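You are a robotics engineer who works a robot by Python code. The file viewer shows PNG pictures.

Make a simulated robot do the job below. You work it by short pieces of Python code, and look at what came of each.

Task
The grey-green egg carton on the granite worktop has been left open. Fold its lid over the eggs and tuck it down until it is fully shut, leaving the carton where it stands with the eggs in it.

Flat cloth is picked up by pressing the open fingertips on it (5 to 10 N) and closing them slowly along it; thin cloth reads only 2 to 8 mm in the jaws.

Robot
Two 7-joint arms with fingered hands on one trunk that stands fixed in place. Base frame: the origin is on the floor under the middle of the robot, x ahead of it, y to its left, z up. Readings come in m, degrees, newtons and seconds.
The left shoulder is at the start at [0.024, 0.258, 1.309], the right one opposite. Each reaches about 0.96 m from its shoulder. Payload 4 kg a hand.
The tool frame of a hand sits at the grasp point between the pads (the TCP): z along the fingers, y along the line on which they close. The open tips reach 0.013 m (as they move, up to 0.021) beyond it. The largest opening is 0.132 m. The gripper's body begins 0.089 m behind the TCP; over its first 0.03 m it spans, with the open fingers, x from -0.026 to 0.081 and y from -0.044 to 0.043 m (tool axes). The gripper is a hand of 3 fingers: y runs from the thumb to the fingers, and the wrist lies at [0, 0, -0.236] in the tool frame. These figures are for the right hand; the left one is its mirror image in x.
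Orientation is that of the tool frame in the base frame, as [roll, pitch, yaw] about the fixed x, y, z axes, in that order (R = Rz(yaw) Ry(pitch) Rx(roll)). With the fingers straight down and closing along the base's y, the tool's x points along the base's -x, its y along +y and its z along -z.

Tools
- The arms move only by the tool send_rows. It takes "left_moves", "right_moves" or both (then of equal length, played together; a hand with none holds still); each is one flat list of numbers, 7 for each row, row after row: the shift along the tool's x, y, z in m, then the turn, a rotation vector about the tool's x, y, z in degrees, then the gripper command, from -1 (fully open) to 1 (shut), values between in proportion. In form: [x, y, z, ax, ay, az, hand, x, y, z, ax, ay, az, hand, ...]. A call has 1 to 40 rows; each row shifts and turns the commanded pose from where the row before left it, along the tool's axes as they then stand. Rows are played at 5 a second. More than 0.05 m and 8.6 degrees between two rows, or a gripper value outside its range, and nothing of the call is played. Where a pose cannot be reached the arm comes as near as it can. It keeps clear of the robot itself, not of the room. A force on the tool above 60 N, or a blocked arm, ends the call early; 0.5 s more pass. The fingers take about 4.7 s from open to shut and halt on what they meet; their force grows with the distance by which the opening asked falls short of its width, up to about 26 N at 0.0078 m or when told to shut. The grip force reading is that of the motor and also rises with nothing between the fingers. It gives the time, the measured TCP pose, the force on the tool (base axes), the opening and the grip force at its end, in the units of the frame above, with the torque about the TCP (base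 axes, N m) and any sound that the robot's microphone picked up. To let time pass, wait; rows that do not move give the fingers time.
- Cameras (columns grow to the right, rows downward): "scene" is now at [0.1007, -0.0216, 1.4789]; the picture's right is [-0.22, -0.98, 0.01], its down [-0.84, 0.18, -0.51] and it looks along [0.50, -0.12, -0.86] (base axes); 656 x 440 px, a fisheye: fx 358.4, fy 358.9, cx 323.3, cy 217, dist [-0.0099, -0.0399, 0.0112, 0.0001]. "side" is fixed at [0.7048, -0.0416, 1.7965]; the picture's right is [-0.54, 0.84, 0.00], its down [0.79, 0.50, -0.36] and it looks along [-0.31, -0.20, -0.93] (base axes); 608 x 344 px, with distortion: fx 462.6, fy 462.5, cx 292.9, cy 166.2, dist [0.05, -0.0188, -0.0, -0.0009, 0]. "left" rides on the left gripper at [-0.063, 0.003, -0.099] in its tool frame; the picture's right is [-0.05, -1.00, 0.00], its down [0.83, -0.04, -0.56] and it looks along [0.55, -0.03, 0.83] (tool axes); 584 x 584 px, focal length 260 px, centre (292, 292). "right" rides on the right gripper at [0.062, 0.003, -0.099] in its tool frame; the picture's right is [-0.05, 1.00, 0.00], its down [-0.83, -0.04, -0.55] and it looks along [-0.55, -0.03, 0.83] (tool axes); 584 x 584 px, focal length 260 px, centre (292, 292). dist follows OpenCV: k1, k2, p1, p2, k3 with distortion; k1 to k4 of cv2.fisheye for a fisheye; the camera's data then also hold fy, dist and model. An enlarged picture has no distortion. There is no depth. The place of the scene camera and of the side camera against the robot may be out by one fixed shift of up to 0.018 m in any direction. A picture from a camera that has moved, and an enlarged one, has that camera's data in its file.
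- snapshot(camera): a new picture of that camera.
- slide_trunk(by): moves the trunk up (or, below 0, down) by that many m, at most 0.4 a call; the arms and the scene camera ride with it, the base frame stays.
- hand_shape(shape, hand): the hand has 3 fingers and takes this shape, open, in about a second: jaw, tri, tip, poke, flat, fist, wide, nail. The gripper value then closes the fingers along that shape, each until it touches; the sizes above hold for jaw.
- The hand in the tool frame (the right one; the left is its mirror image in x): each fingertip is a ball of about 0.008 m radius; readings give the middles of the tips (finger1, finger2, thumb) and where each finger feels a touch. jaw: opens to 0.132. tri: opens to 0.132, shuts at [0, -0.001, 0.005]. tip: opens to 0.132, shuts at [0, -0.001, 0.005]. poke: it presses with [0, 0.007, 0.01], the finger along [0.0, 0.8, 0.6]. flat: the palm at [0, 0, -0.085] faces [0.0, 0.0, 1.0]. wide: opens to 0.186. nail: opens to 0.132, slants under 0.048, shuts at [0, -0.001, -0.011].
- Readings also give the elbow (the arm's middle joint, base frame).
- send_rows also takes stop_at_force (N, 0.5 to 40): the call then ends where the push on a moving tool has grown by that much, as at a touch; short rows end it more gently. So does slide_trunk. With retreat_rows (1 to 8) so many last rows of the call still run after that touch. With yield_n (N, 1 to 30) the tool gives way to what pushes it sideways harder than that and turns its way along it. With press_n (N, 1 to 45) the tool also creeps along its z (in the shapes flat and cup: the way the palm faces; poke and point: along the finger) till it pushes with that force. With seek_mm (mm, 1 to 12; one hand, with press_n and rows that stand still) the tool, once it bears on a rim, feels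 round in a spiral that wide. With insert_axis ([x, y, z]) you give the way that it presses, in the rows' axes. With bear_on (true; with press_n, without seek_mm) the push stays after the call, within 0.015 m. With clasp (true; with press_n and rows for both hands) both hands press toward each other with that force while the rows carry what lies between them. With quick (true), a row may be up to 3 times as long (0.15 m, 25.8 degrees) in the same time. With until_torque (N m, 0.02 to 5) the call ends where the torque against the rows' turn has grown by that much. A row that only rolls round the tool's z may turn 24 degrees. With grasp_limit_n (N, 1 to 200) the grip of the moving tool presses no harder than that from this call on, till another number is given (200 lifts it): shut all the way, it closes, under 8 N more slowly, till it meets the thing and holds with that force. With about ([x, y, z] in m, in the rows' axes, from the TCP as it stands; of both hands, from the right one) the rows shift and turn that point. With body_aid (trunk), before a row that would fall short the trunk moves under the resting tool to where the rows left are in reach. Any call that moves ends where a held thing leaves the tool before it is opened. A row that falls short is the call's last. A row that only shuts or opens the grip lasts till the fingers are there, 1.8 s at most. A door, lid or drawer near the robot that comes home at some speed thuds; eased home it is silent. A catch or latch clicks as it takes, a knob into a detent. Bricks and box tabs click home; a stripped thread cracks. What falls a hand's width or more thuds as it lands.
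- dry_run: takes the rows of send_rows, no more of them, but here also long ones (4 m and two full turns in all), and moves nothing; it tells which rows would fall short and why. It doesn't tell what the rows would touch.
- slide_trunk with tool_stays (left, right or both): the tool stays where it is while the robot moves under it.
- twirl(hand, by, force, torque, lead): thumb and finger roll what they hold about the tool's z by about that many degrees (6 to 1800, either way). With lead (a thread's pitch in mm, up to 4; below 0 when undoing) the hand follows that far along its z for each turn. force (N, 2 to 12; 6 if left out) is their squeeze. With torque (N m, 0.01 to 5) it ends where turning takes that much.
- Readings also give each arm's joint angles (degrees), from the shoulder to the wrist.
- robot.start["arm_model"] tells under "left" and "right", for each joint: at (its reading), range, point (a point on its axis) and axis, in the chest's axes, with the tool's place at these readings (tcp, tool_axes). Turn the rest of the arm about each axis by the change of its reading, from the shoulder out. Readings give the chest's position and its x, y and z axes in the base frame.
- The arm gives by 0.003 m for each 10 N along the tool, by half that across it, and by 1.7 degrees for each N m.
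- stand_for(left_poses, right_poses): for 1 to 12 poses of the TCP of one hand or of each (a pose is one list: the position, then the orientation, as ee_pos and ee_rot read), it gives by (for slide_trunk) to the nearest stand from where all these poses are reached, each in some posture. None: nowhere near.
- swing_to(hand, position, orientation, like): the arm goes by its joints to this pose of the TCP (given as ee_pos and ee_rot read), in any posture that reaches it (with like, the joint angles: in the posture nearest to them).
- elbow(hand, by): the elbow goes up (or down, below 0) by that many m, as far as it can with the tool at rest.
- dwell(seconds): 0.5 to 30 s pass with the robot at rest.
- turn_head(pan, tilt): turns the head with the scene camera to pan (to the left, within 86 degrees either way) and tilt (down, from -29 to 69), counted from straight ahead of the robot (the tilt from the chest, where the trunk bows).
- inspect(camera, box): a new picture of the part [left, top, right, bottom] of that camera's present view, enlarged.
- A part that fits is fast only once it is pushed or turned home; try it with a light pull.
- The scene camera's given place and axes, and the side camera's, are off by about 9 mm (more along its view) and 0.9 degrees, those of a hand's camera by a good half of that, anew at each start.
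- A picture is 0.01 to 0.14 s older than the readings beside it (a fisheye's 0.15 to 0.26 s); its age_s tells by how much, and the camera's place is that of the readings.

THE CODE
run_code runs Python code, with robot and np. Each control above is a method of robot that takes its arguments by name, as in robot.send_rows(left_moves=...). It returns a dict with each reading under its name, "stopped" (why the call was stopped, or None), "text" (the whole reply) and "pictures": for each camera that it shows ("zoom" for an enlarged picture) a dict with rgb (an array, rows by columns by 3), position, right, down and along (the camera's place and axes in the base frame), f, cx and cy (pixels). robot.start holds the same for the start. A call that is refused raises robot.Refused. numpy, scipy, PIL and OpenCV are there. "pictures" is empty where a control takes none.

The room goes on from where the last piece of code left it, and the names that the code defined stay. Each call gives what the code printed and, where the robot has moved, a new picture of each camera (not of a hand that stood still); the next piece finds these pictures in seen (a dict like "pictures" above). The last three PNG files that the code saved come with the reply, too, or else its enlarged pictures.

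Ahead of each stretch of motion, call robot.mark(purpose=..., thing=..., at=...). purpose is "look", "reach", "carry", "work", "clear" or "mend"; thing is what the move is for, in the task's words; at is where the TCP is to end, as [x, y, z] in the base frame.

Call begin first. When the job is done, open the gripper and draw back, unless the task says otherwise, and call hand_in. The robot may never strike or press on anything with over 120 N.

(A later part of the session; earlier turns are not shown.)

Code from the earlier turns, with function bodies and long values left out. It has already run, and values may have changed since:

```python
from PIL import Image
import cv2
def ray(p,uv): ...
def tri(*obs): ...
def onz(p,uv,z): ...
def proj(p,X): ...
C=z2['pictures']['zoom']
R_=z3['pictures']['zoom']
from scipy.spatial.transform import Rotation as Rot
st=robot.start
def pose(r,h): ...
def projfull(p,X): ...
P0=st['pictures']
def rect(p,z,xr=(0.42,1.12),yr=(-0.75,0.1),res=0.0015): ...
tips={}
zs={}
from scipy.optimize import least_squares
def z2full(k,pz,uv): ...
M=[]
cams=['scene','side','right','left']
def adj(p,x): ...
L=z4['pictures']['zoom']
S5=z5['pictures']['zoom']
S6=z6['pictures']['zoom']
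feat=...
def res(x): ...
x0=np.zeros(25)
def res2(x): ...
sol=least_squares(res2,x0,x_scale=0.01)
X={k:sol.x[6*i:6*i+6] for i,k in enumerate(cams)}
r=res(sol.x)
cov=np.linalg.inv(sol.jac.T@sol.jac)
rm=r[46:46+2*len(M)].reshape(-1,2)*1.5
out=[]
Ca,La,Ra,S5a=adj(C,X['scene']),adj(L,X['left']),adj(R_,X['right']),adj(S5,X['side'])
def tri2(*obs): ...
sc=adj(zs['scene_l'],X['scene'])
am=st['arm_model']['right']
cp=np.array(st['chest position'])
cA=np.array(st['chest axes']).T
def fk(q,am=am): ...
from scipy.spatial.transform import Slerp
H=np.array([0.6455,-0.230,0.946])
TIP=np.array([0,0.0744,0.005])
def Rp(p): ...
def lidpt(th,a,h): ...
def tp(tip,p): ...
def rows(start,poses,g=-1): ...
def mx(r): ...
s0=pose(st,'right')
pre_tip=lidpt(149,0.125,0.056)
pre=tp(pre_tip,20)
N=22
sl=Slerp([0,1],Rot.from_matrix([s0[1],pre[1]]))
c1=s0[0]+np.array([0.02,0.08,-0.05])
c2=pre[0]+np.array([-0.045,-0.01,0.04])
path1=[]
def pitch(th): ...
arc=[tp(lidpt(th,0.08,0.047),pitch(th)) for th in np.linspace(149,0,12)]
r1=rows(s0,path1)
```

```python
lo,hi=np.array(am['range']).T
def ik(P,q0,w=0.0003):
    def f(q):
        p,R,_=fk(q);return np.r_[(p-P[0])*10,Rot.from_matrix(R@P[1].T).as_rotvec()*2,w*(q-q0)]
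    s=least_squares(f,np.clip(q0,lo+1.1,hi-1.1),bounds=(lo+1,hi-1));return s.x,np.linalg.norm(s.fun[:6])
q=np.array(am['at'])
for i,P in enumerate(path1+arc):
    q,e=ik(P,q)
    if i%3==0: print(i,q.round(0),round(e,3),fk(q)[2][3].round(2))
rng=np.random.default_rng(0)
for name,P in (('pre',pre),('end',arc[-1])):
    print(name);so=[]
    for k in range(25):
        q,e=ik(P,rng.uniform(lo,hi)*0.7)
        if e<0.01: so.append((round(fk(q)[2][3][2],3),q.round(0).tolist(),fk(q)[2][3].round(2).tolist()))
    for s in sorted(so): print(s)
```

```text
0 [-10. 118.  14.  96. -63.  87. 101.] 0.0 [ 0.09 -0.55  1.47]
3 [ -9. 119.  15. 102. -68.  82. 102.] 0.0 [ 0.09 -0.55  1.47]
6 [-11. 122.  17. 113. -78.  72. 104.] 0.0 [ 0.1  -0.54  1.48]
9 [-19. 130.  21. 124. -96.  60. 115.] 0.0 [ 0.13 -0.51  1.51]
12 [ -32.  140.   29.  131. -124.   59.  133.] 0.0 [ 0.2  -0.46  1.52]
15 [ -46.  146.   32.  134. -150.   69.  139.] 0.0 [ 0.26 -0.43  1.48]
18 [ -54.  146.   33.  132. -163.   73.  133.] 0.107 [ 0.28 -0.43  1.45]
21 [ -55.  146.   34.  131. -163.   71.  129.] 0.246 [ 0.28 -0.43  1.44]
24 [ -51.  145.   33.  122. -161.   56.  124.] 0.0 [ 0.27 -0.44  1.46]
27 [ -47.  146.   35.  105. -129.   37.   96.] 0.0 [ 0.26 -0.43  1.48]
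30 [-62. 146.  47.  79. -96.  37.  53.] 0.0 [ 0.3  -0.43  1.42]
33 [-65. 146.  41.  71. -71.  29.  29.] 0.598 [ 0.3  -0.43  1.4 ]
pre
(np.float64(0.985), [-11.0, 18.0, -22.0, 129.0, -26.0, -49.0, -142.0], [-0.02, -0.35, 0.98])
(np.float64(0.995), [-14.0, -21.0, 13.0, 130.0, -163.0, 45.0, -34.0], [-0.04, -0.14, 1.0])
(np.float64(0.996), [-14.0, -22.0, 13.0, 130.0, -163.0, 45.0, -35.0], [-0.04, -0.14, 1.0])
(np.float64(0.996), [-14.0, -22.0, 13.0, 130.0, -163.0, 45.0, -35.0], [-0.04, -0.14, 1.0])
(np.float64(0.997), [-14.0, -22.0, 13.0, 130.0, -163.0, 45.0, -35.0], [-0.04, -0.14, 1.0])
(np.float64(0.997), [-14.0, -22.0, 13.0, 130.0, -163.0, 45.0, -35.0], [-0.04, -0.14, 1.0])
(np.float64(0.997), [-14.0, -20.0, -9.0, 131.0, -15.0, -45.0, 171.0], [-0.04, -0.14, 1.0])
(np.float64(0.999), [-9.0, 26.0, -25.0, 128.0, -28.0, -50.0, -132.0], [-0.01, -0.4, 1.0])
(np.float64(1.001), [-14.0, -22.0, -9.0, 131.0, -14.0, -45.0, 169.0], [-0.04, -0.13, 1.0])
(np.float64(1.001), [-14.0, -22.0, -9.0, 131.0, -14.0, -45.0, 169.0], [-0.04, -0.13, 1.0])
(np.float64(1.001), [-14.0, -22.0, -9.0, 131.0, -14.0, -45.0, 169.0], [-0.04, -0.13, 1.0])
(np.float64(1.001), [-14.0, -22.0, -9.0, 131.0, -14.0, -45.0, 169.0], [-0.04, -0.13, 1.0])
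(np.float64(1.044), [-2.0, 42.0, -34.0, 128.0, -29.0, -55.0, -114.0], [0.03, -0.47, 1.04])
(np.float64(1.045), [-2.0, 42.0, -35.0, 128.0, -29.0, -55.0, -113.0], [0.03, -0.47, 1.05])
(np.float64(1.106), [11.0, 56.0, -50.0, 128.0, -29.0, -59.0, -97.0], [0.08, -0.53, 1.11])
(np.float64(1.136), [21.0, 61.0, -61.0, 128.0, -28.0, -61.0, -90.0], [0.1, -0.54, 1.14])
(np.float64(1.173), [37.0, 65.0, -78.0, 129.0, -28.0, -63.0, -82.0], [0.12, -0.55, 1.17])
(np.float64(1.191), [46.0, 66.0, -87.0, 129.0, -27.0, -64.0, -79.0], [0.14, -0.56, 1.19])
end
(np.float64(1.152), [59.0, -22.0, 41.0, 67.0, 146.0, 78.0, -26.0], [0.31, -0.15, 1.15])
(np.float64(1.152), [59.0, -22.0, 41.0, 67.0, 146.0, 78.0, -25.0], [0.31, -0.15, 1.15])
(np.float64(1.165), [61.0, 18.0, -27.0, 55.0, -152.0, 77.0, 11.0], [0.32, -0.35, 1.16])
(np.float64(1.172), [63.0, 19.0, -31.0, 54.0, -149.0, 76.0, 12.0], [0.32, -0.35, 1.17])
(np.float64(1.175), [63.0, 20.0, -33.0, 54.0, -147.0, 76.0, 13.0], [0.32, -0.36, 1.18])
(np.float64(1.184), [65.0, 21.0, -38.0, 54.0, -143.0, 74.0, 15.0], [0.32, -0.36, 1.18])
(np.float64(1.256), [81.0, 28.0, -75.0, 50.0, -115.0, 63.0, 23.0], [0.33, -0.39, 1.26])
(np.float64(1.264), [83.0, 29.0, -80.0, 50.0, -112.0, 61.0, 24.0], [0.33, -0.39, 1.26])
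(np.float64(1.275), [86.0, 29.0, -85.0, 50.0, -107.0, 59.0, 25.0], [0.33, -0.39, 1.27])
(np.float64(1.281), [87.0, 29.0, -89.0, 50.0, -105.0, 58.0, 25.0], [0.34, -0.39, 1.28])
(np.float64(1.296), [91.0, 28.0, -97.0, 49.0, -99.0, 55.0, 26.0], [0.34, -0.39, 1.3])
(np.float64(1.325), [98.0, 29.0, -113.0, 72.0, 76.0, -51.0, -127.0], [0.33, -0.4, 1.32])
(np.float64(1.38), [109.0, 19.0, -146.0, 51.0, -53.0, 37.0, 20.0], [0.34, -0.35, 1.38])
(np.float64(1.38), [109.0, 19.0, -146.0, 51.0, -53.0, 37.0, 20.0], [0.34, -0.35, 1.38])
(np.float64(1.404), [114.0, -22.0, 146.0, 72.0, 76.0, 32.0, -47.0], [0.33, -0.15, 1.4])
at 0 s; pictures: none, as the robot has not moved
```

```python
TH=np.array([0,-0.0754,0.0043])
def RT(p,yaw): return Rot.from_euler('z',yaw,degrees=True).as_matrix()@Rp(p)@np.diag([-1,-1,1.])
def tt(tip,p,yaw):
    R=RT(p,yaw);return np.array(tip)-R@TH,R
def approach(pre,N=18):
    sl=Slerp([0,1],Rot.from_matrix([s0[1],pre[1]]))
    c1=s0[0]+np.array([0.02,0.06,-0.06]);c2=pre[0]+np.array([-0.04,-0.04,0.04]);o=[]
    for i in range(1,N+1):
        t=i/N;s=t*t*(3-2*t)
        o.append(((1-s)**3*s0[0]+3*s*(1-s)**2*c1+3*s*s*(1-s)*c2+s**3*pre[0],sl(s).as_matrix()))
    return o
for yaw in (30,45,60,75):
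    pre=tt(pre_tip+[0,-0.02,0],25,yaw);pa=approach(pre)
    arc=[tt(lidpt(th,0.08,0.047),25+35*(149-th)/149,yaw) for th in np.linspace(149,0,16)]
    d=robot.dry_run(right_moves=rows(s0,pa+arc));print(yaw,mx(rows(s0,pa)),d['text'])
    q=np.array(am['at'])
    for i,P in enumerate(pa+arc):
        q,e=ik(P,q)
        if i in(8,17,23,28,33): print('  ',i,q.round(0),round(e,3),fk(q)[2][3].round(2))
print(d.keys())
```

```text
30 (18, np.float64(0.0279), np.float64(7.16)) right hand would fall short: row 32, 33, 34 (row 32: joint 1, 2 at its end (1 is at the shoulder); short by 0.011 m and 1.0 degrees; another posture of the arm reaches the last pose; with body_aid the robot looks for a place from which the rows are in reach)
right fingertips at the last pose, as now bent (base frame): [[0.83, -0.156, 1.07], [0.842, -0.176, 1.07], [0.724, -0.231, 0.996]]
   8 [ -8.  94.   7. 112. -72.  55. 134.] 0.0 [ 0.06 -0.6   1.33]
   17 [-51. 117.  11. 118. -61. -25. 154.] 0.0 [ 0.17 -0.56  1.38]
   23 [-46. 135.  17. 106. -45.  -7. 160.] 0.0 [ 0.23 -0.49  1.45]
   28 [-55. 145.  28.  84. -35.  16. 157.] 0.0 [ 0.28 -0.44  1.44]
   33 [-65. 146.  35.  72. -37.  23. 155.] 0.57 [ 0.3  -0.43  1.4 ]
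45 (18, np.float64(0.0283), np.float64(6.45)) right hand would fall short: row 16, 17, 19, 34 (row 16: joint 1 at its end (1 is at the shoulder); short by 0.008 m and 3.0 degrees; another posture of the arm reaches the last pose; with body_aid the robot looks for a place from which the rows are in reach)
right fingertips at the last pose, as now bent (base frame): [[0.807, -0.131, 1.07], [0.824, -0.148, 1.07], [0.724, -0.231, 0.996]]
   8 [-16.  99.  11. 108. -61.  55. 121.] 0.0 [ 0.07 -0.59  1.36]
   17 [-42. 126.   9. 129. 116.  25. -23.] 0.0 [ 0.19 -0.53  1.43]
   23 [-42. 140.  20. 117. 125.   7. -12.] 0.0 [ 0.23 -0.47  1.48]
   28 [-55. 144.  40.  95. 126. -20. -13.] 0.0 [ 0.28 -0.44  1.44]
   33 [-65. 146.  46.  87. 110. -26.  -2.] 0.51 [ 0.3  -0.43  1.4 ]
60 (18, np.float64(0.0285), np.float64(5.89)) right hand would fall short: row 31, 32, 33, 34 (row 31: joint 1, 2 at its end (1 is at the shoulder); short by 0.004 m and 0.0 degrees; another posture of the arm reaches the last pose; with body_aid the robot looks for a place from which the rows are in reach)
right fingertips at the last pose, as now bent (base frame): [[0.779, -0.112, 1.07], [0.799, -0.124, 1.07], [0.724, -0.23, 0.996]]
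   8 [-22. 103.  14. 105. -52.  58. 110.] 0.0 [ 0.09 -0.59  1.37]
   17 [-65. 106.  29. 116.  24.  19.  44.] 0.0 [ 0.13 -0.58  1.33]
   23 [-46. 138.  13. 109.  49.  22.  47.] 0.0 [ 0.24 -0.48  1.46]
   28 [-57. 146.  24.  81.   6.  33.  95.] 0.0 [ 0.29 -0.44  1.43]
   33 [-65. 146.  32.  73. -16.  29. 111.] 0.602 [ 0.3  -0.43  1.4 ]
75 (18, np.float64(0.0286), np.float64(5.52)) right hand would fall short: row 31, 32, 33, 34 (row 31: joint 1, 2 at its end (1 is at the shoulder); short by 0.018 m and 2.0 degrees; another posture of the arm reaches the last pose; with body_aid the robot looks for a place from which the rows are in reach)
right fingertips at the last pose, as now bent (base frame): [[0.746, -0.102, 1.07], [0.769, -0.109, 1.07], [0.724, -0.231, 0.996]]
   8 [-28. 107.  18. 102. -45.  62. 101.] 0.0 [ 0.1  -0.58  1.39]
   17 [-65. 114.  27. 104.  13.  38.  51.] 0.0 [ 0.17 -0.56  1.34]
   23 [-51. 140.  13.  98.  30.  39.  56.] 0.0 [ 0.25 -0.47  1.44]
   28 [-63. 146.  29.  72.   2.  47.  87.] 0.0 [ 0.3  -0.44  1.41]
   33 [-65. 146.  32.  73. -13.  35.  96.] 0.645 [ 0.3  -0.43  1.4 ]
dict_keys(['stopped', 'text', 'right hand would fall short', 'right fingertips at the last pose, as now bent (base frame)', 'pictures'])
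at 0 s; pictures: scene, side
```

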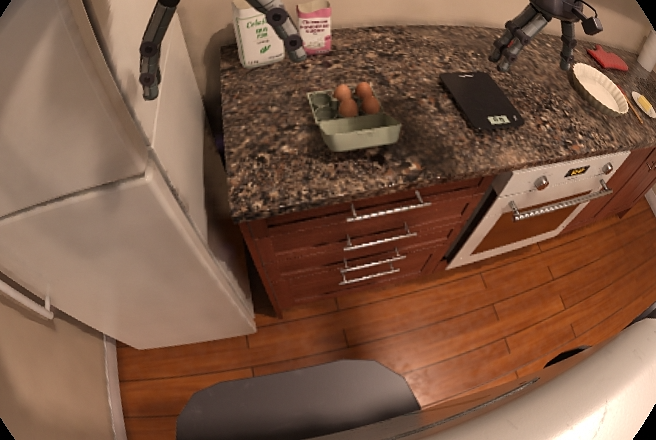

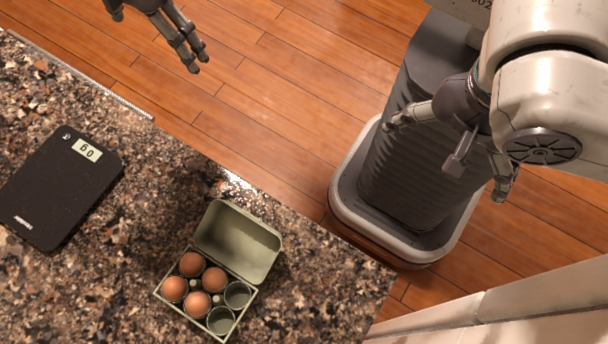

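```python
def ike(P,q0,ez):
    def f(q):
        p,R,pts=fk(q);return np.r_[(p-P[0])*10,Rot.from_matrix(R@P[1].T).as_rotvec()*2,(pts[3][2]-ez)*1]
    s=least_squares(f,np.clip(q0,lo+1.1,hi-1.1),bounds=(lo+1,hi-1));return s.x,np.linalg.norm(s.fun[:6])
qa=np.array(am['at'])
for yaw,p0,ez in ((45,28,1.08),(60,28,1.08),(60,28,1.15),(70,25,1.12)):
    pre=tt([0.485,-0.275,1.0],p0,yaw)
    q,e=ike(pre,np.array([10,50,-20,110,-60,40,100.]),ez)
    print(yaw,p0,ez,q.round(0),round(e,3),fk(q)[2][3].round(2))
    for s in (0.25,0.5,0.75,0.9,1):
        p,R,pts=fk(qa+(q-qa)*s);print('    swing',p.round(3),(p+R@TH).round(3),(p+R@TIP).round(3))
    arc=[tt(lidpt(th,0.08,0.047),p0+(60-p0)*(149-th)/149,yaw) for th in np.linspace(149,0,16)]
    for i,P in enumerate(arc):
        q,e=ik(P,q)
        if i%5==0: print('  ',i,q.round(0),round(e,3),fk(q)[2][3].round(2))
```

```text
45 28 1.08 [ -7.  47.   8. 115. -94.  51. 139.] 0.0 [ 0.02 -0.51  1.08]
    swing [ 0.455 -0.43   1.153] [ 0.445 -0.502  1.133] [ 0.467 -0.357  1.164]
    swing [ 0.471 -0.386  1.092] [ 0.453 -0.448  1.053] [ 0.491 -0.32   1.122]
    swing [ 0.489 -0.321  1.062] [ 0.466 -0.367  1.006] [ 0.515 -0.271  1.11 ]
    swing [ 0.5   -0.28   1.061] [ 0.477 -0.312  0.997] [ 0.528 -0.242  1.119]
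    swing [ 0.507 -0.253  1.069] [ 0.485 -0.275  1.   ] [ 0.535 -0.225  1.132]
   0 [   8.   38.   -6.  102. -103.   50.  136.] 0.0 [ 0.08 -0.46  1.04]
   5 [  29.   39.  -14.   98. -112.   66.  152.] 0.0 [ 0.17 -0.47  1.08]
   10 [  50.   30.  -23.   76. -119.   77.  150.] 0.0 [ 0.26 -0.42  1.13]
   15 [  65.   18.  -30.   44. -126.   76.  140.] 0.0 [ 0.33 -0.35  1.18]
60 28 1.08 [  0.  47.   3. 106. -82.  62. 122.] 0.0 [ 0.05 -0.51  1.08]
    swing [ 0.45  -0.435  1.165] [ 0.442 -0.507  1.142] [ 0.458 -0.362  1.178]
    swing [ 0.463 -0.395  1.107] [ 0.45  -0.458  1.066] [ 0.478 -0.33   1.14 ]
    swing [ 0.481 -0.329  1.072] [ 0.465 -0.377  1.015] [ 0.499 -0.277  1.122]
    swing [ 0.493 -0.281  1.066] [ 0.477 -0.317  1.001] [ 0.512 -0.239  1.124]
    swing [ 0.501 -0.248  1.069] [ 0.485 -0.275  1.   ] [ 0.52  -0.214  1.132]
   0 [ 14.  38.  -9.  93. -89.  61. 118.] 0.0 [ 0.11 -0.46  1.05]
   5 [ 33.  39. -18.  90. -98.  71. 134.] 0.0 [ 0.19 -0.47  1.09]
   10 [  54.   31.  -28.   69. -107.   80.  134.] 0.0 [ 0.27 -0.42  1.14]
   15 [  68.   18.  -35.   38. -116.   79.  124.] 0.0 [ 0.33 -0.35  1.2 ]
60 28 1.15 [ -0.  63.  -7. 107. -67.  48. 117.] 0.0 [ 0.05 -0.56  1.15]
    swing [ 0.454 -0.428  1.166] [ 0.448 -0.5    1.143] [ 0.462 -0.355  1.18 ]
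    swing [ 0.469 -0.386  1.111] [ 0.458 -0.449  1.07 ] [ 0.483 -0.321  1.144]
    swing [ 0.485 -0.324  1.077] [ 0.471 -0.371  1.02 ] [ 0.503 -0.271  1.127]
    swing [ 0.495 -0.279  1.068] [ 0.479 -0.315  1.004] [ 0.514 -0.237  1.127]
    swing [ 0.501 -0.248  1.069] [ 0.485 -0.275  1.   ] [ 0.52  -0.214  1.132]
   0 [ 18.  49. -22.  93. -78.  50. 117.] 0.0 [ 0.11 -0.51  1.09]
   5 [ 38.  48. -30.  90. -89.  63. 135.] 0.0 [ 0.19 -0.5   1.13]
   10 [ 58.  36. -39.  68. -98.  74. 135.] 0.0 [ 0.27 -0.44  1.17]
   15 [  71.   21.  -46.   37. -106.   76.  125.] 0.0 [ 0.33 -0.36  1.21]
70 25 1.12 [  4.  57.  -7. 101. -64.  61. 107.] 0.0 [ 0.06 -0.54  1.12]
    swing [ 0.448 -0.435  1.172] [ 0.443 -0.507  1.147] [ 0.455 -0.363  1.188]
    swing [ 0.461 -0.398  1.118] [ 0.452 -0.459  1.074] [ 0.471 -0.333  1.153]
    swing [ 0.477 -0.334  1.081] [ 0.467 -0.379  1.022] [ 0.489 -0.282  1.134]
    swing [ 0.488 -0.285  1.071] [ 0.478 -0.319  1.004] [ 0.5   -0.243  1.132]
    swing [ 0.495 -0.249  1.07 ] [ 0.485 -0.275  1.   ] [ 0.507 -0.215  1.135]
   0 [ 20.  44. -20.  86. -72.  62. 105.] 0.0 [ 0.13 -0.49  1.08]
   5 [ 39.  45. -29.  84. -83.  70. 122.] 0.0 [ 0.19 -0.49  1.12]
   10 [ 59.  34. -38.  64. -94.  79. 123.] 0.0 [ 0.28 -0.43  1.17]
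   15 [  72.   19.  -46.   32. -103.   79.  113.] 0.0 [ 0.34 -0.35  1.22]
at 0 s; pictures: none, as the robot has not moved
```

```python
pre=tt([0.500,-0.268,0.975],25,50)
q,e=ike(pre,np.array([0,50,-5,110,-75,45,125.]),1.13);print(q.round(0),e)
low=min((lambda f:(f[0]+f[1]@TH)[2])(fk(qa+(q-qa)*s)) for s in np.linspace(0,1,30));print(low)
assert e<0.01 and low>0.96
robot.mark(purpose='reach',thing='lid of the egg carton',at=pre[0].tolist())
r=robot.swing_to(hand='right',position=pre[0].tolist(),orientation=Rot.from_matrix(pre[1]).as_euler('xyz',degrees=True).tolist(),like=q.tolist())
print(r['text'])
```

```text
[ -5.  59.  -7. 109. -73.  37. 122.] 4.3269341901793794e-11
0.9749994194252544
t: 3.5
left_ee_pos: [0.4144, -0.0113, 1.2792]
left_ee_rot: [179.9, -0.2, -179.9]
left_wrist_force: [0.1, 0.1, 0.1]
left_moment: [0.0, 0.02, -0.01]
left_gripper_width: 0.1317
left_finger_force: 0.0
left_shape: jaw
left_fingertips: [[-0.0123, 0.0741, 0.0047], [0.0115, 0.074, 0.005], [0.0006, -0.0754, 0.0041]]
left_joint angles: [115.9, 20.4, -88.2, 89.0, -68.0, 100.0, -19.1]
left_elbow: [0.3249, 0.3463, 1.4393]
right_ee_pos: [0.5184, -0.246, 1.0453]
right_ee_rot: [114.8, 0.1, 139.9]
right_wrist_force: [0.8, 0.2, -0.3]
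right_moment: [0.02, 0.0, -0.06]
right_gripper_width: 0.1318
right_finger_force: 0.1
right_shape: jaw
right_fingertips: [[0.0119, 0.0747, 0.0052], [-0.0122, 0.0742, 0.0048], [-0.0002, -0.0754, 0.0043]]
right_joint angles: [-5.7, 59.9, -6.0, 109.7, -73.2, 36.3, 122.5]
right_elbow: [0.0303, -0.5498, 1.1348]
trunk travel left (down, up): [-0.336, 0.125]
chest position: [-0.0116, -0.0022, 1.3096]
chest axes: [[0.999, 0.0001, -0.045], [0.0, 1.0, 0.0015], [0.045, -0.0015, 0.999]]
head pan, tilt: [-12.7, 56.7]
at 4 s; pictures: scene, right, side
```

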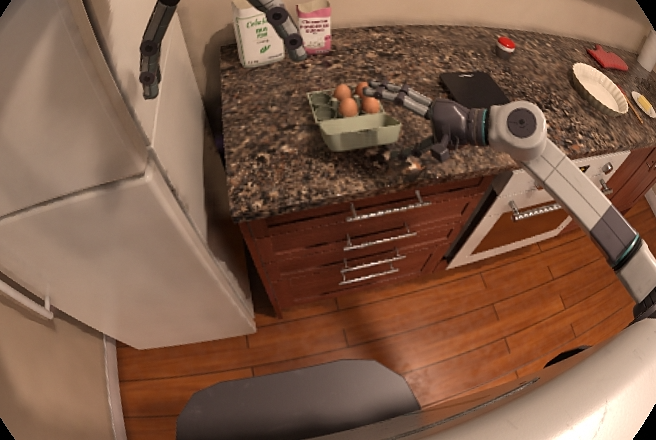

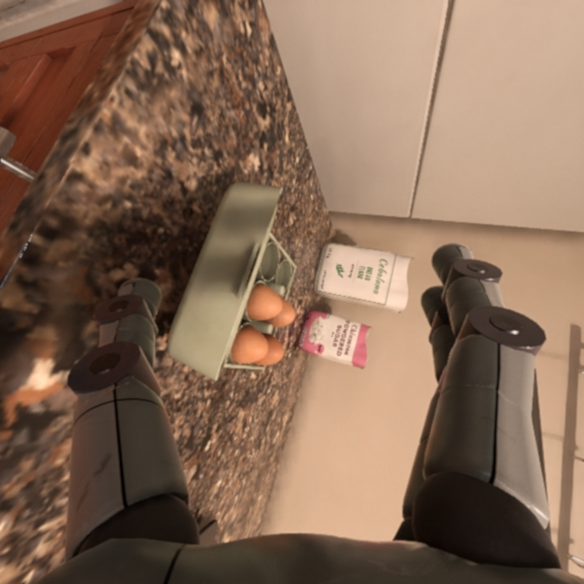

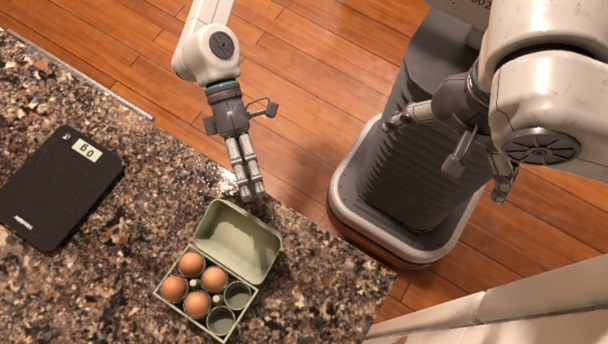

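```python
R0r=s0[1]
def hadj(p,R): 
    T=R@R0r.T;return adj(p,np.r_[T@X['right'][:3],T@X['right'][3:]])
def overlay(p,th,scale=1):
    im=cv2.resize(p['rgb'],None,fx=scale,fy=scale,interpolation=cv2.INTER_CUBIC)
    def poly(pts,c): cv2.polylines(im,[(projfull(p,np.array(pts))*scale).round().astype(np.int32)],True,c,1)
    Y=np.array([0,1,0])
    def ring(th,a0,a1,h,w): return [lidpt(th,a0,h)-Y*w,lidpt(th,a1,h)-Y*w,lidpt(th,a1,h)+Y*w,lidpt(th,a0,h)+Y*w]
    poly(ring(0,0,0.104,-0.001,0.0765),(0,255,255))
    poly(ring(th,0,0.105,0,0.078),(255,0,0));poly(ring(th,0.007,0.098,0.038,0.071),(0,255,0))
    return im
cur=pose(r,'right')
zz=robot.inspect(camera='right',box=[90,150,350,410])['pictures']['zoom']
Image.fromarray(np.rot90(overlay(hadj(zz,cur[1]),149,2))).save('a.png')
```

```text
at 4 s; pictures: a.png
```

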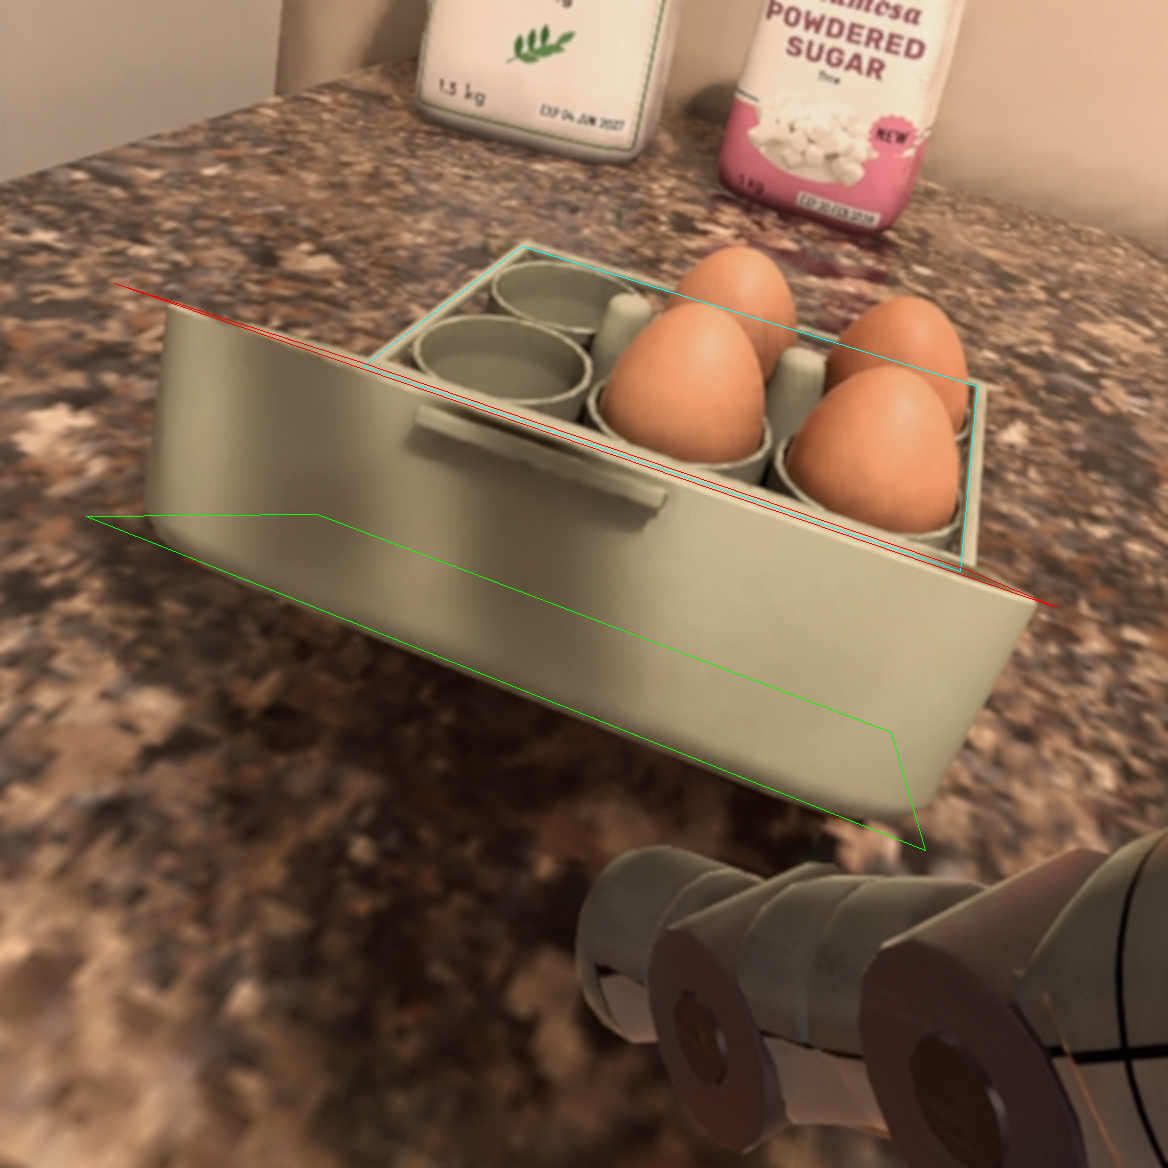

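```python
def arcpose(th,h=0.047,a=0.080):
    s=(149-th)/149
    return tt(lidpt(th,a,h),25+33*s,50-12*s)
under=[tt(lidpt(149,a,h)+[0,dy,0],25,50) for a,h,dy in ((0.133,0.053,-0.033),(0.119,0.057,-0.024),(0.103,0.059,-0.013),(0.090,0.059,-0.004),(0.082,0.056,0))]
up=[arcpose(147,0.050)]+[arcpose(t) for t in (143,137,131,125,119,113,107,102)]
rest=[arcpose(t) for t in np.linspace(95,-3,14)]
d=robot.dry_run(right_moves=rows(cur,under+up+rest));print(d['text'],mx(rows(cur,under+up)))
if 'row ' not in str(d.get('right hand would fall short','')):
    robot.mark(purpose='work',thing='lid of the egg carton',at=up[-1][0].tolist())
    r=robot.send_rows(right_moves=rows(cur,under+up));print(r['text'])
    cur=pose(r,'right')
    zz=robot.inspect(camera='right',box=[40,130,340,430])['pictures']['zoom']
    Image.fromarray(np.rot90(overlay(hadj(zz,cur[1]),102,1))).save('a.png')
    zz=robot.inspect(camera='side',box=[140,185,300,344])['pictures']['zoom']
    Image.fromarray(overlay(adj(zz,X['side']),102,2)).save('b.png')
```

```text
every row is in reach
right fingertips at the last pose, as now bent (base frame): [[0.821, -0.142, 1.065], [0.836, -0.161, 1.065], [0.727, -0.23, 0.989]] (14, np.float64(0.0195), np.float64(1.41))
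t: 6.8
left_ee_pos: [0.4146, -0.0112, 1.2791]
left_ee_rot: [179.9, -0.2, -179.9]
left_wrist_force: [0.3, 1.2, 0.3]
left_moment: [0.0, 0.02, -0.03]
left_gripper_width: 0.1317
left_finger_force: 0.1
left_shape: jaw
left_fingertips: [[-0.0123, 0.0741, 0.0047], [0.0115, 0.074, 0.005], [0.0006, -0.0754, 0.0041]]
left_joint angles: [116.0, 20.4, -88.2, 89.1, -67.9, 100.0, -19.0]
left_elbow: [0.3249, 0.3463, 1.4393]
right_ee_pos: [0.6102, -0.2015, 1.0792]
right_ee_rot: [125.6, -0.1, 136.3]
right_wrist_force: [-0.4, -0.6, -0.3]
right_moment: [-0.01, 0.02, 0.03]
right_gripper_width: 0.1319
right_finger_force: 0.0
right_shape: jaw
right_fingertips: [[0.0119, 0.0747, 0.0052], [-0.0122, 0.0742, 0.0048], [-0.0002, -0.0754, 0.0043]]
right_joint angles: [33.2, 53.6, -29.1, 99.0, -97.0, 50.7, 152.2]
right_elbow: [0.1563, -0.5206, 1.139]
right joints allow a turn about the tool's z of: [20.0, -320.0]
trunk travel left (down, up): [-0.336, 0.125]
chest position: [-0.0108, -0.0016, 1.3087]
chest axes: [[0.999, 0.0, -0.0457], [0.0, 1.0, 0.0012], [0.0457, -0.0012, 0.999]]
head pan, tilt: [-12.7, 56.7]
at 7 s; pictures: scene, right, side, a.png, b.png
```

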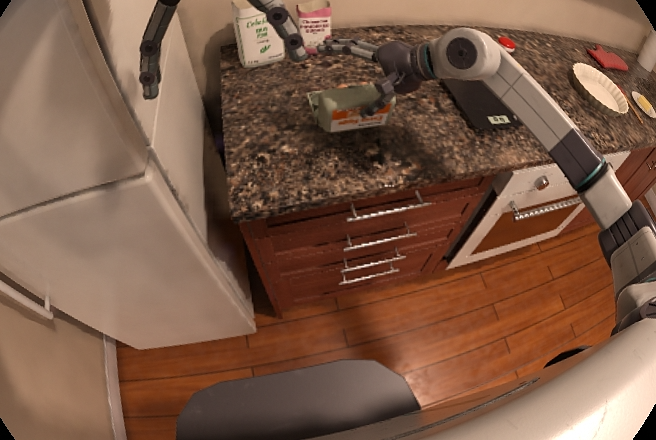

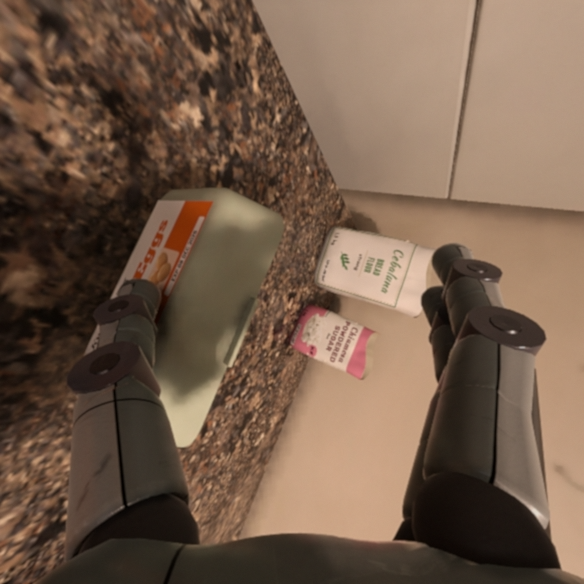

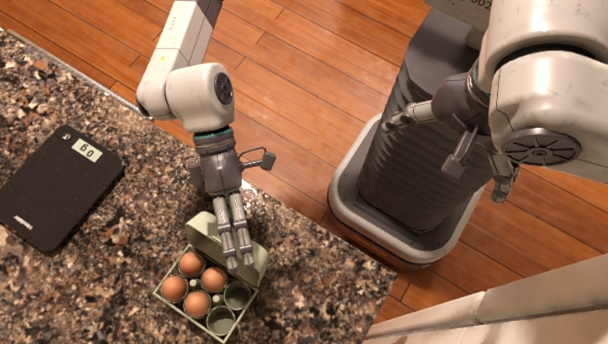

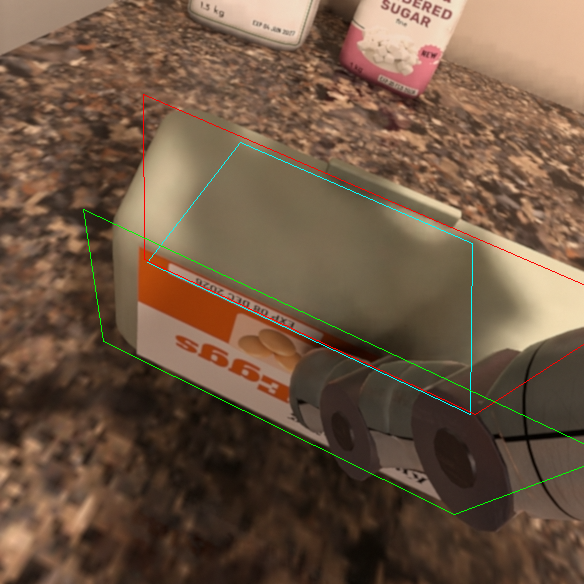

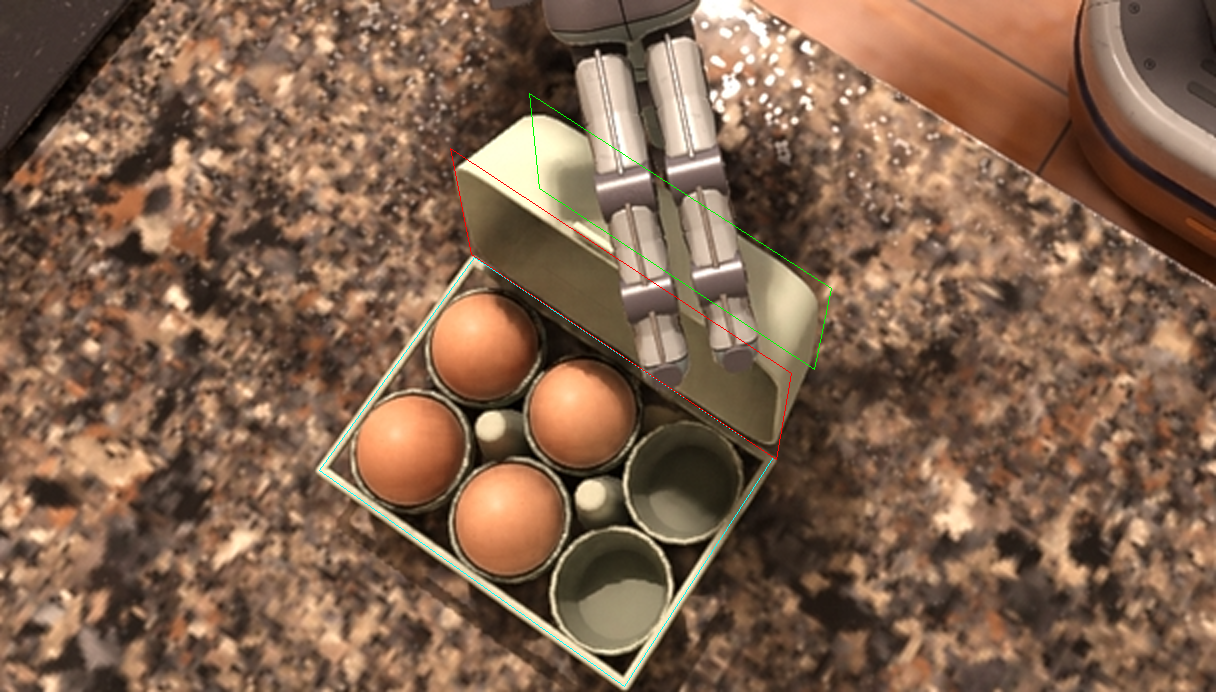

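```python
dn=[arcpose(t,0.048) for t in (98,92,85,78,71,64,57,50,43,36,29,23,18,14,12)]
robot.mark(purpose='work',thing='lid of the egg carton',at=dn[-1][0].tolist())
r=robot.send_rows(right_moves=rows(cur,dn))
def show(r):
    print('\n'.join(l for l in r['text'].split('\n') if not l.startswith(('left','chest','head','trunk'))))
    p,R=pose(r,'right');print('thumb',(p+R@np.array(r['right_fingertips'][2])).round(4))
show(r);cur=pose(r,'right')
def pics(th):
    zz=robot.inspect(camera='right',box=[0,130,300,430])['pictures']['zoom']
    Image.fromarray(np.hstack([np.rot90(zz['rgb']),np.rot90(overlay(hadj(zz,cur[1]),th,1))])).save('a.png')
    zz=robot.inspect(camera='side',box=[140,225,280,344])['pictures']['zoom']
    Image.fromarray(overlay(adj(zz,X['side']),th,2)).save('b.png')
    zz=robot.inspect(camera='scene',box=[295,55,405,145])['pictures']['zoom']
    Image.fromarray(np.hstack([zz['rgb'],overlay(adj(zz,X['scene']),th,1)])).save('c.png')
pics(12)
```

```text
t: 10.0
right_ee_pos: [0.7616, -0.1927, 1.0548]
right_ee_rot: [145.4, 0.1, 129.1]
right_wrist_force: [0.4, 0.4, -0.5]
right_moment: [0.0, -0.02, 0.02]
right_gripper_width: 0.1319
right_finger_force: 0.1
right_shape: jaw
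right_fingertips: [[0.0119, 0.0747, 0.0052], [-0.0122, 0.0742, 0.0048], [-0.0002, -0.0754, 0.0043]]
right_joint angles: [64.4, 29.2, -43.2, 57.8, -113.7, 69.3, 154.0]
right_elbow: [0.3062, -0.4046, 1.1858]
right joints allow a turn about the tool's z of: [20.0, -320.0]
heard: click
thumb [ 0.7155 -0.2305  1.0084]
at 10 s; pictures: scene, right, side, a.png, b.png, c.png
```

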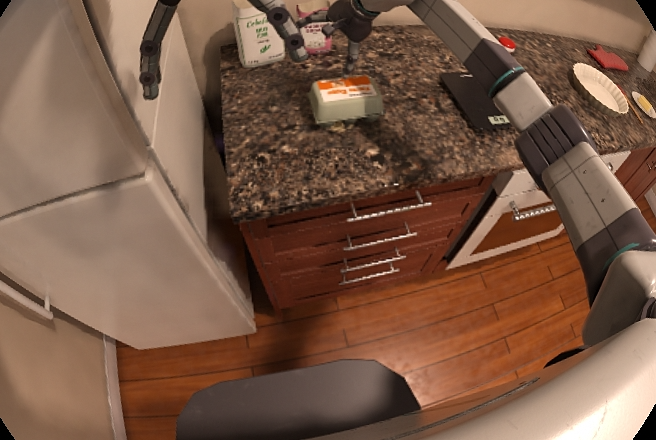

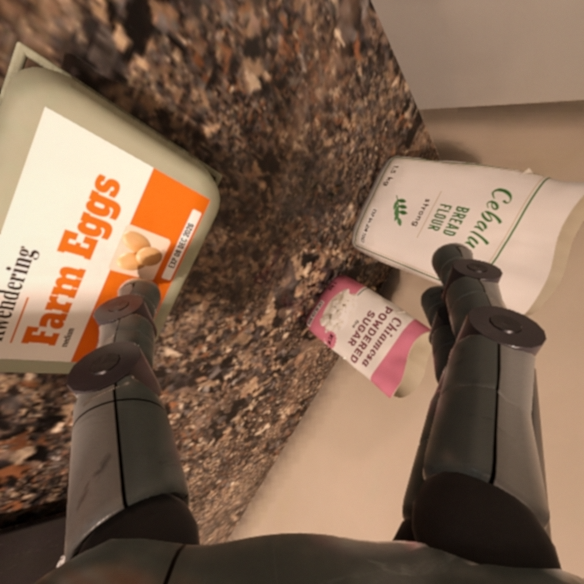

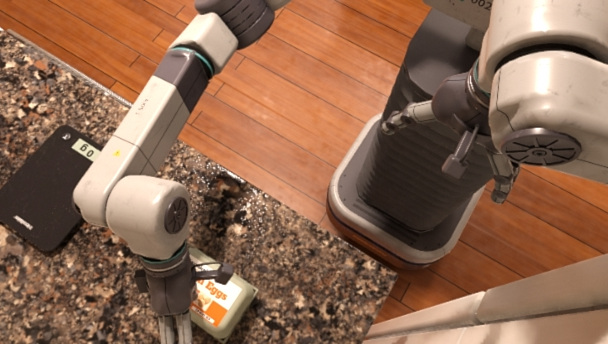

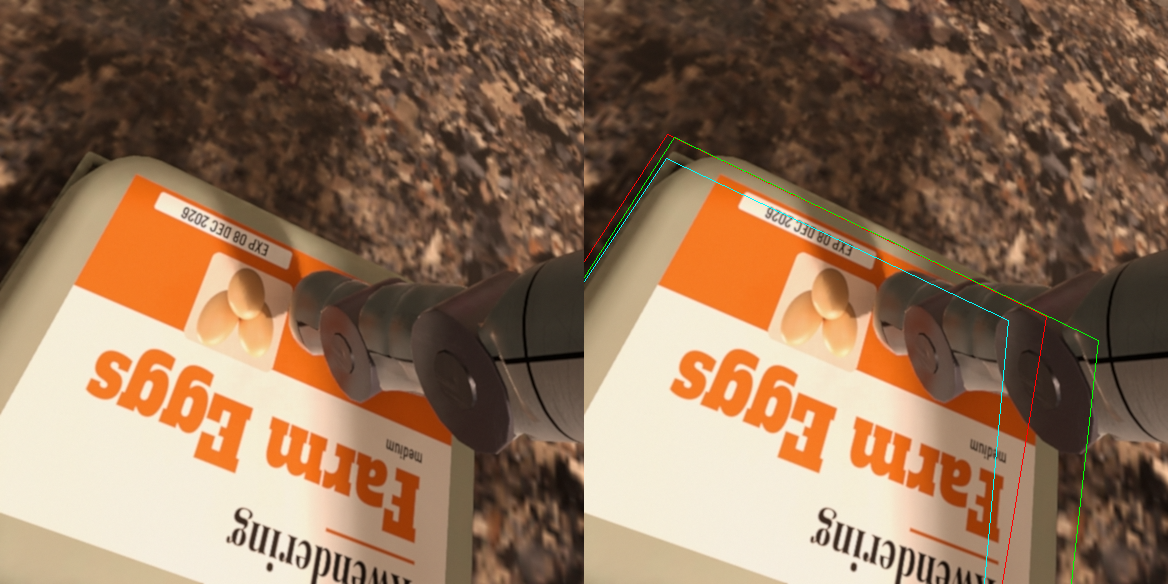

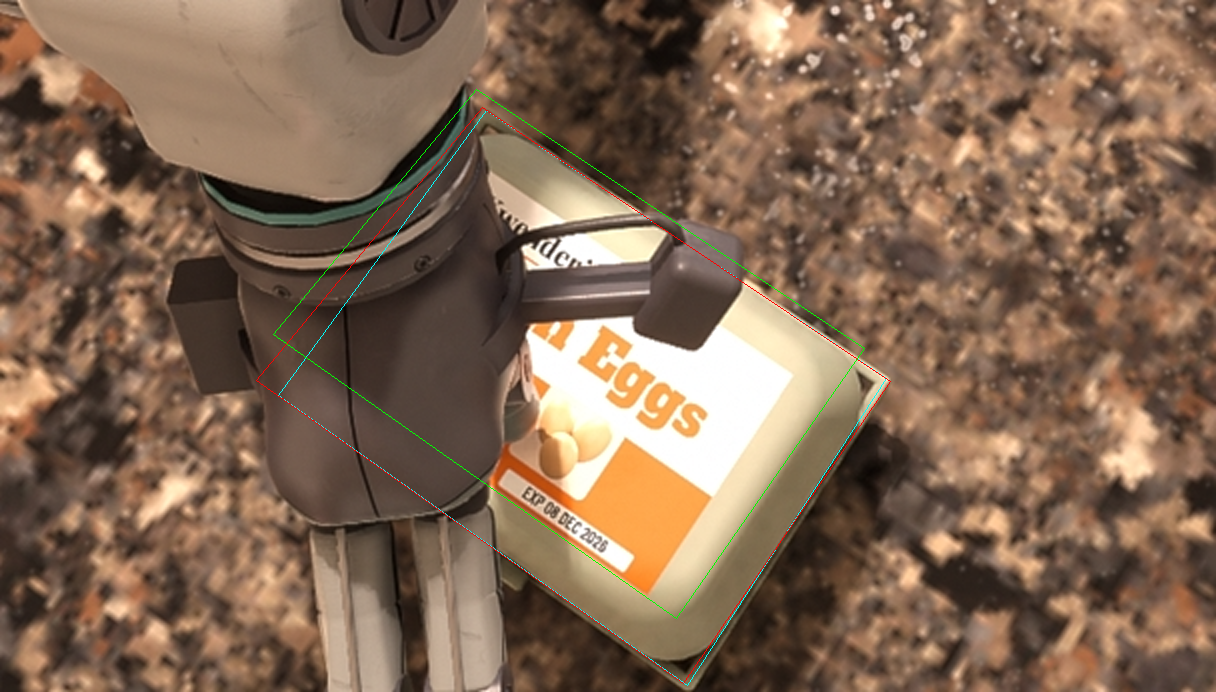

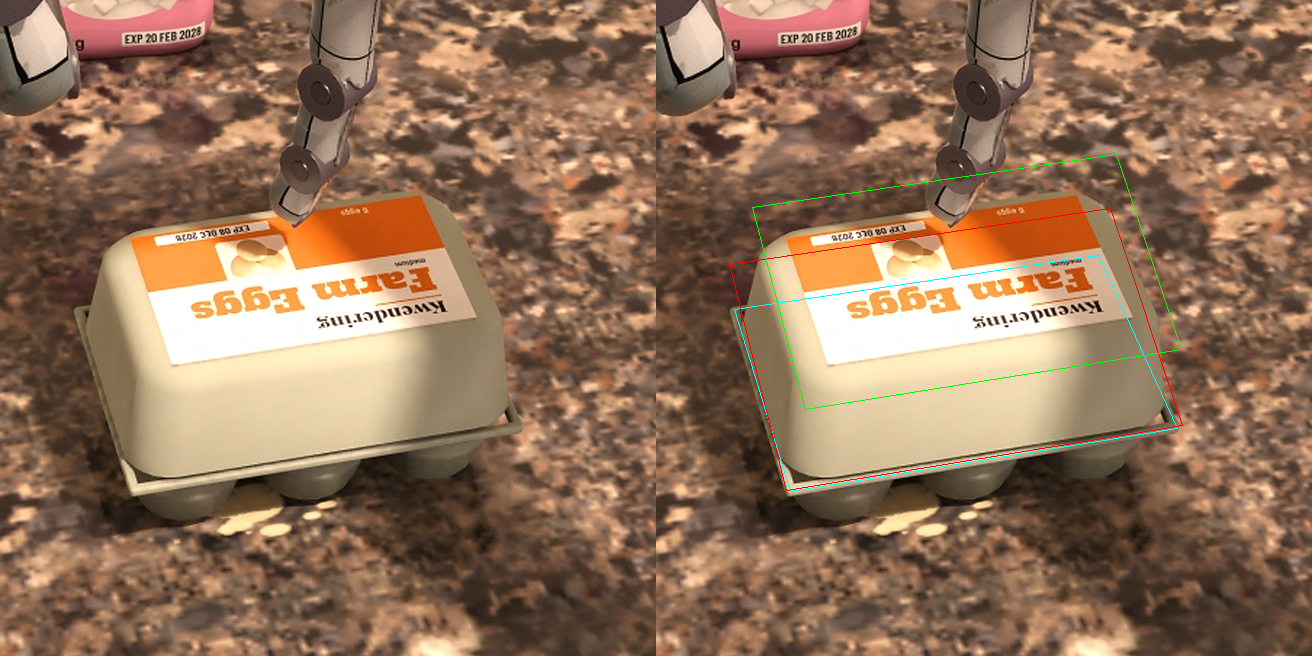

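```python
zs2=adj(robot.inspect(camera='side',box=[140,225,280,344])['pictures']['zoom'],X['side'])
zc2=adj(robot.inspect(camera='scene',box=[295,55,405,145])['pictures']['zoom'],X['scene'])
hr=hadj(robot.snapshot(camera='right')['pictures']['right'],cur[1])
print('label near-left',tri((zs2,(792/2,375/2)),(zc2,(172,365)),(hr,(45,107))))
print('label far-left',tri((zs2,(648/2,595/2)),(zc2,(131,237)),(hr,(209,198))))
zp=adj(robot.inspect(camera='scene',box=[315,105,370,145])['pictures']['zoom'],X['scene'])
Image.fromarray(zp['rgb']).save('a.png')
pts=np.array([onz(zc2,uv,0.913) for uv in ((245,495),(245,520),(290,526),(325,505))]);print(pts.round(3))
o=[]
for p in (adj(S6,X['side']),adj(C,X['scene']),adj(R_,X['right']),zc2):
    im=rect(p,0.913,(0.62,0.74),(-0.28,-0.14),0.0004)[0]
    o.append((255*(im/255.)**0.6).astype(np.uint8))
Image.fromarray(np.hstack(o)).save('b.png')
```

```text
label near-left (array([ 0.6629, -0.1729,  0.986 ]), [0.0012, 0.001, 0.0018])
label far-left (array([ 0.7342, -0.1725,  0.9876]), [0.0012, 0.0002, 0.0014])
[[ 0.666 -0.203  0.913]
 [ 0.653 -0.2    0.913]
 [ 0.646 -0.216  0.913]
 [ 0.654 -0.233  0.913]]
at 10 s; pictures: a.png, b.png
```

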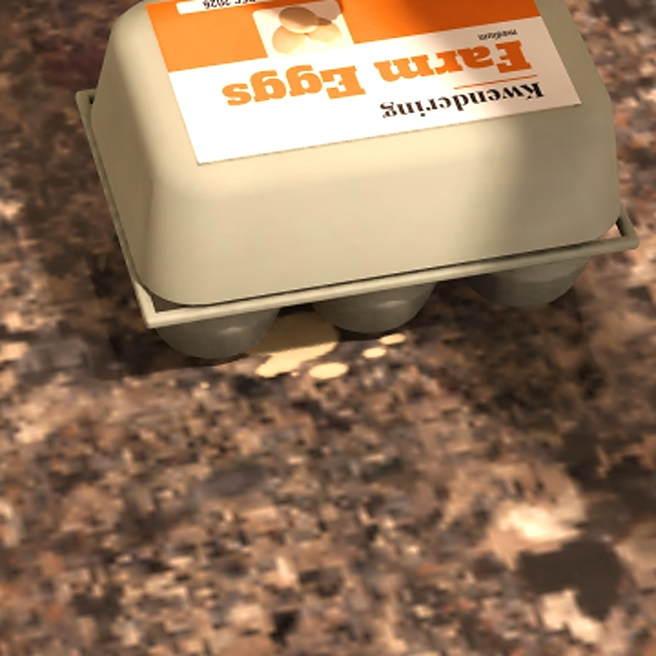

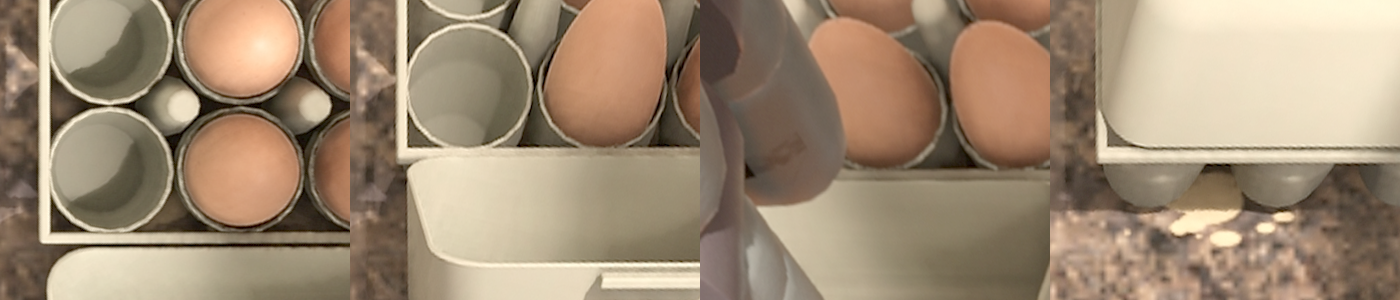

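```python
tipsz=[(0.718,1.005),(0.721,1.001),(0.723,0.9985),(0.724,0.997)]+[(0.724,z) for z in np.arange(0.9962,0.9885,-0.0007)]
pr=[(np.array([x,-0.2303,z])-cur[1]@TH,cur[1]) for x,z in tipsz]
robot.mark(purpose='work',thing='lid of the egg carton',at=pr[-1][0].tolist())
r=robot.send_rows(right_moves=rows(cur,pr),stop_at_force=4)
show(r);cur=pose(r,'right');pics(0)
```

```text
t: 12.9
right_ee_pos: [0.77, -0.1922, 1.0418]
right_ee_rot: [145.4, 0.2, 129.1]
right_wrist_force: [0.3, -0.7, 1.3]
right_moment: [-0.01, 0.01, 0.0]
right_gripper_width: 0.1318
right_finger_force: 0.1
right_shape: jaw
right_fingertips: [[0.0119, 0.0747, 0.0052], [-0.0122, 0.0742, 0.0048], [-0.0002, -0.0754, 0.0043]]
right_touch: [-, -, [0.0016, -0.083, 0.01]]
right_joint angles: [64.6, 27.5, -43.4, 54.0, -113.8, 67.8, 151.9]
right_elbow: [0.3071, -0.3958, 1.1809]
right joints allow a turn about the tool's z of: [20.0, -320.0]
stopped in row 12 (right hand): the force on the tool changed by as much as was asked; the commanded pose now lies on the row's line, as far along as the tool got
thumb [ 0.724  -0.2301  0.9954]
at 13 s; pictures: scene, right, side, a.png, b.png, c.png
```

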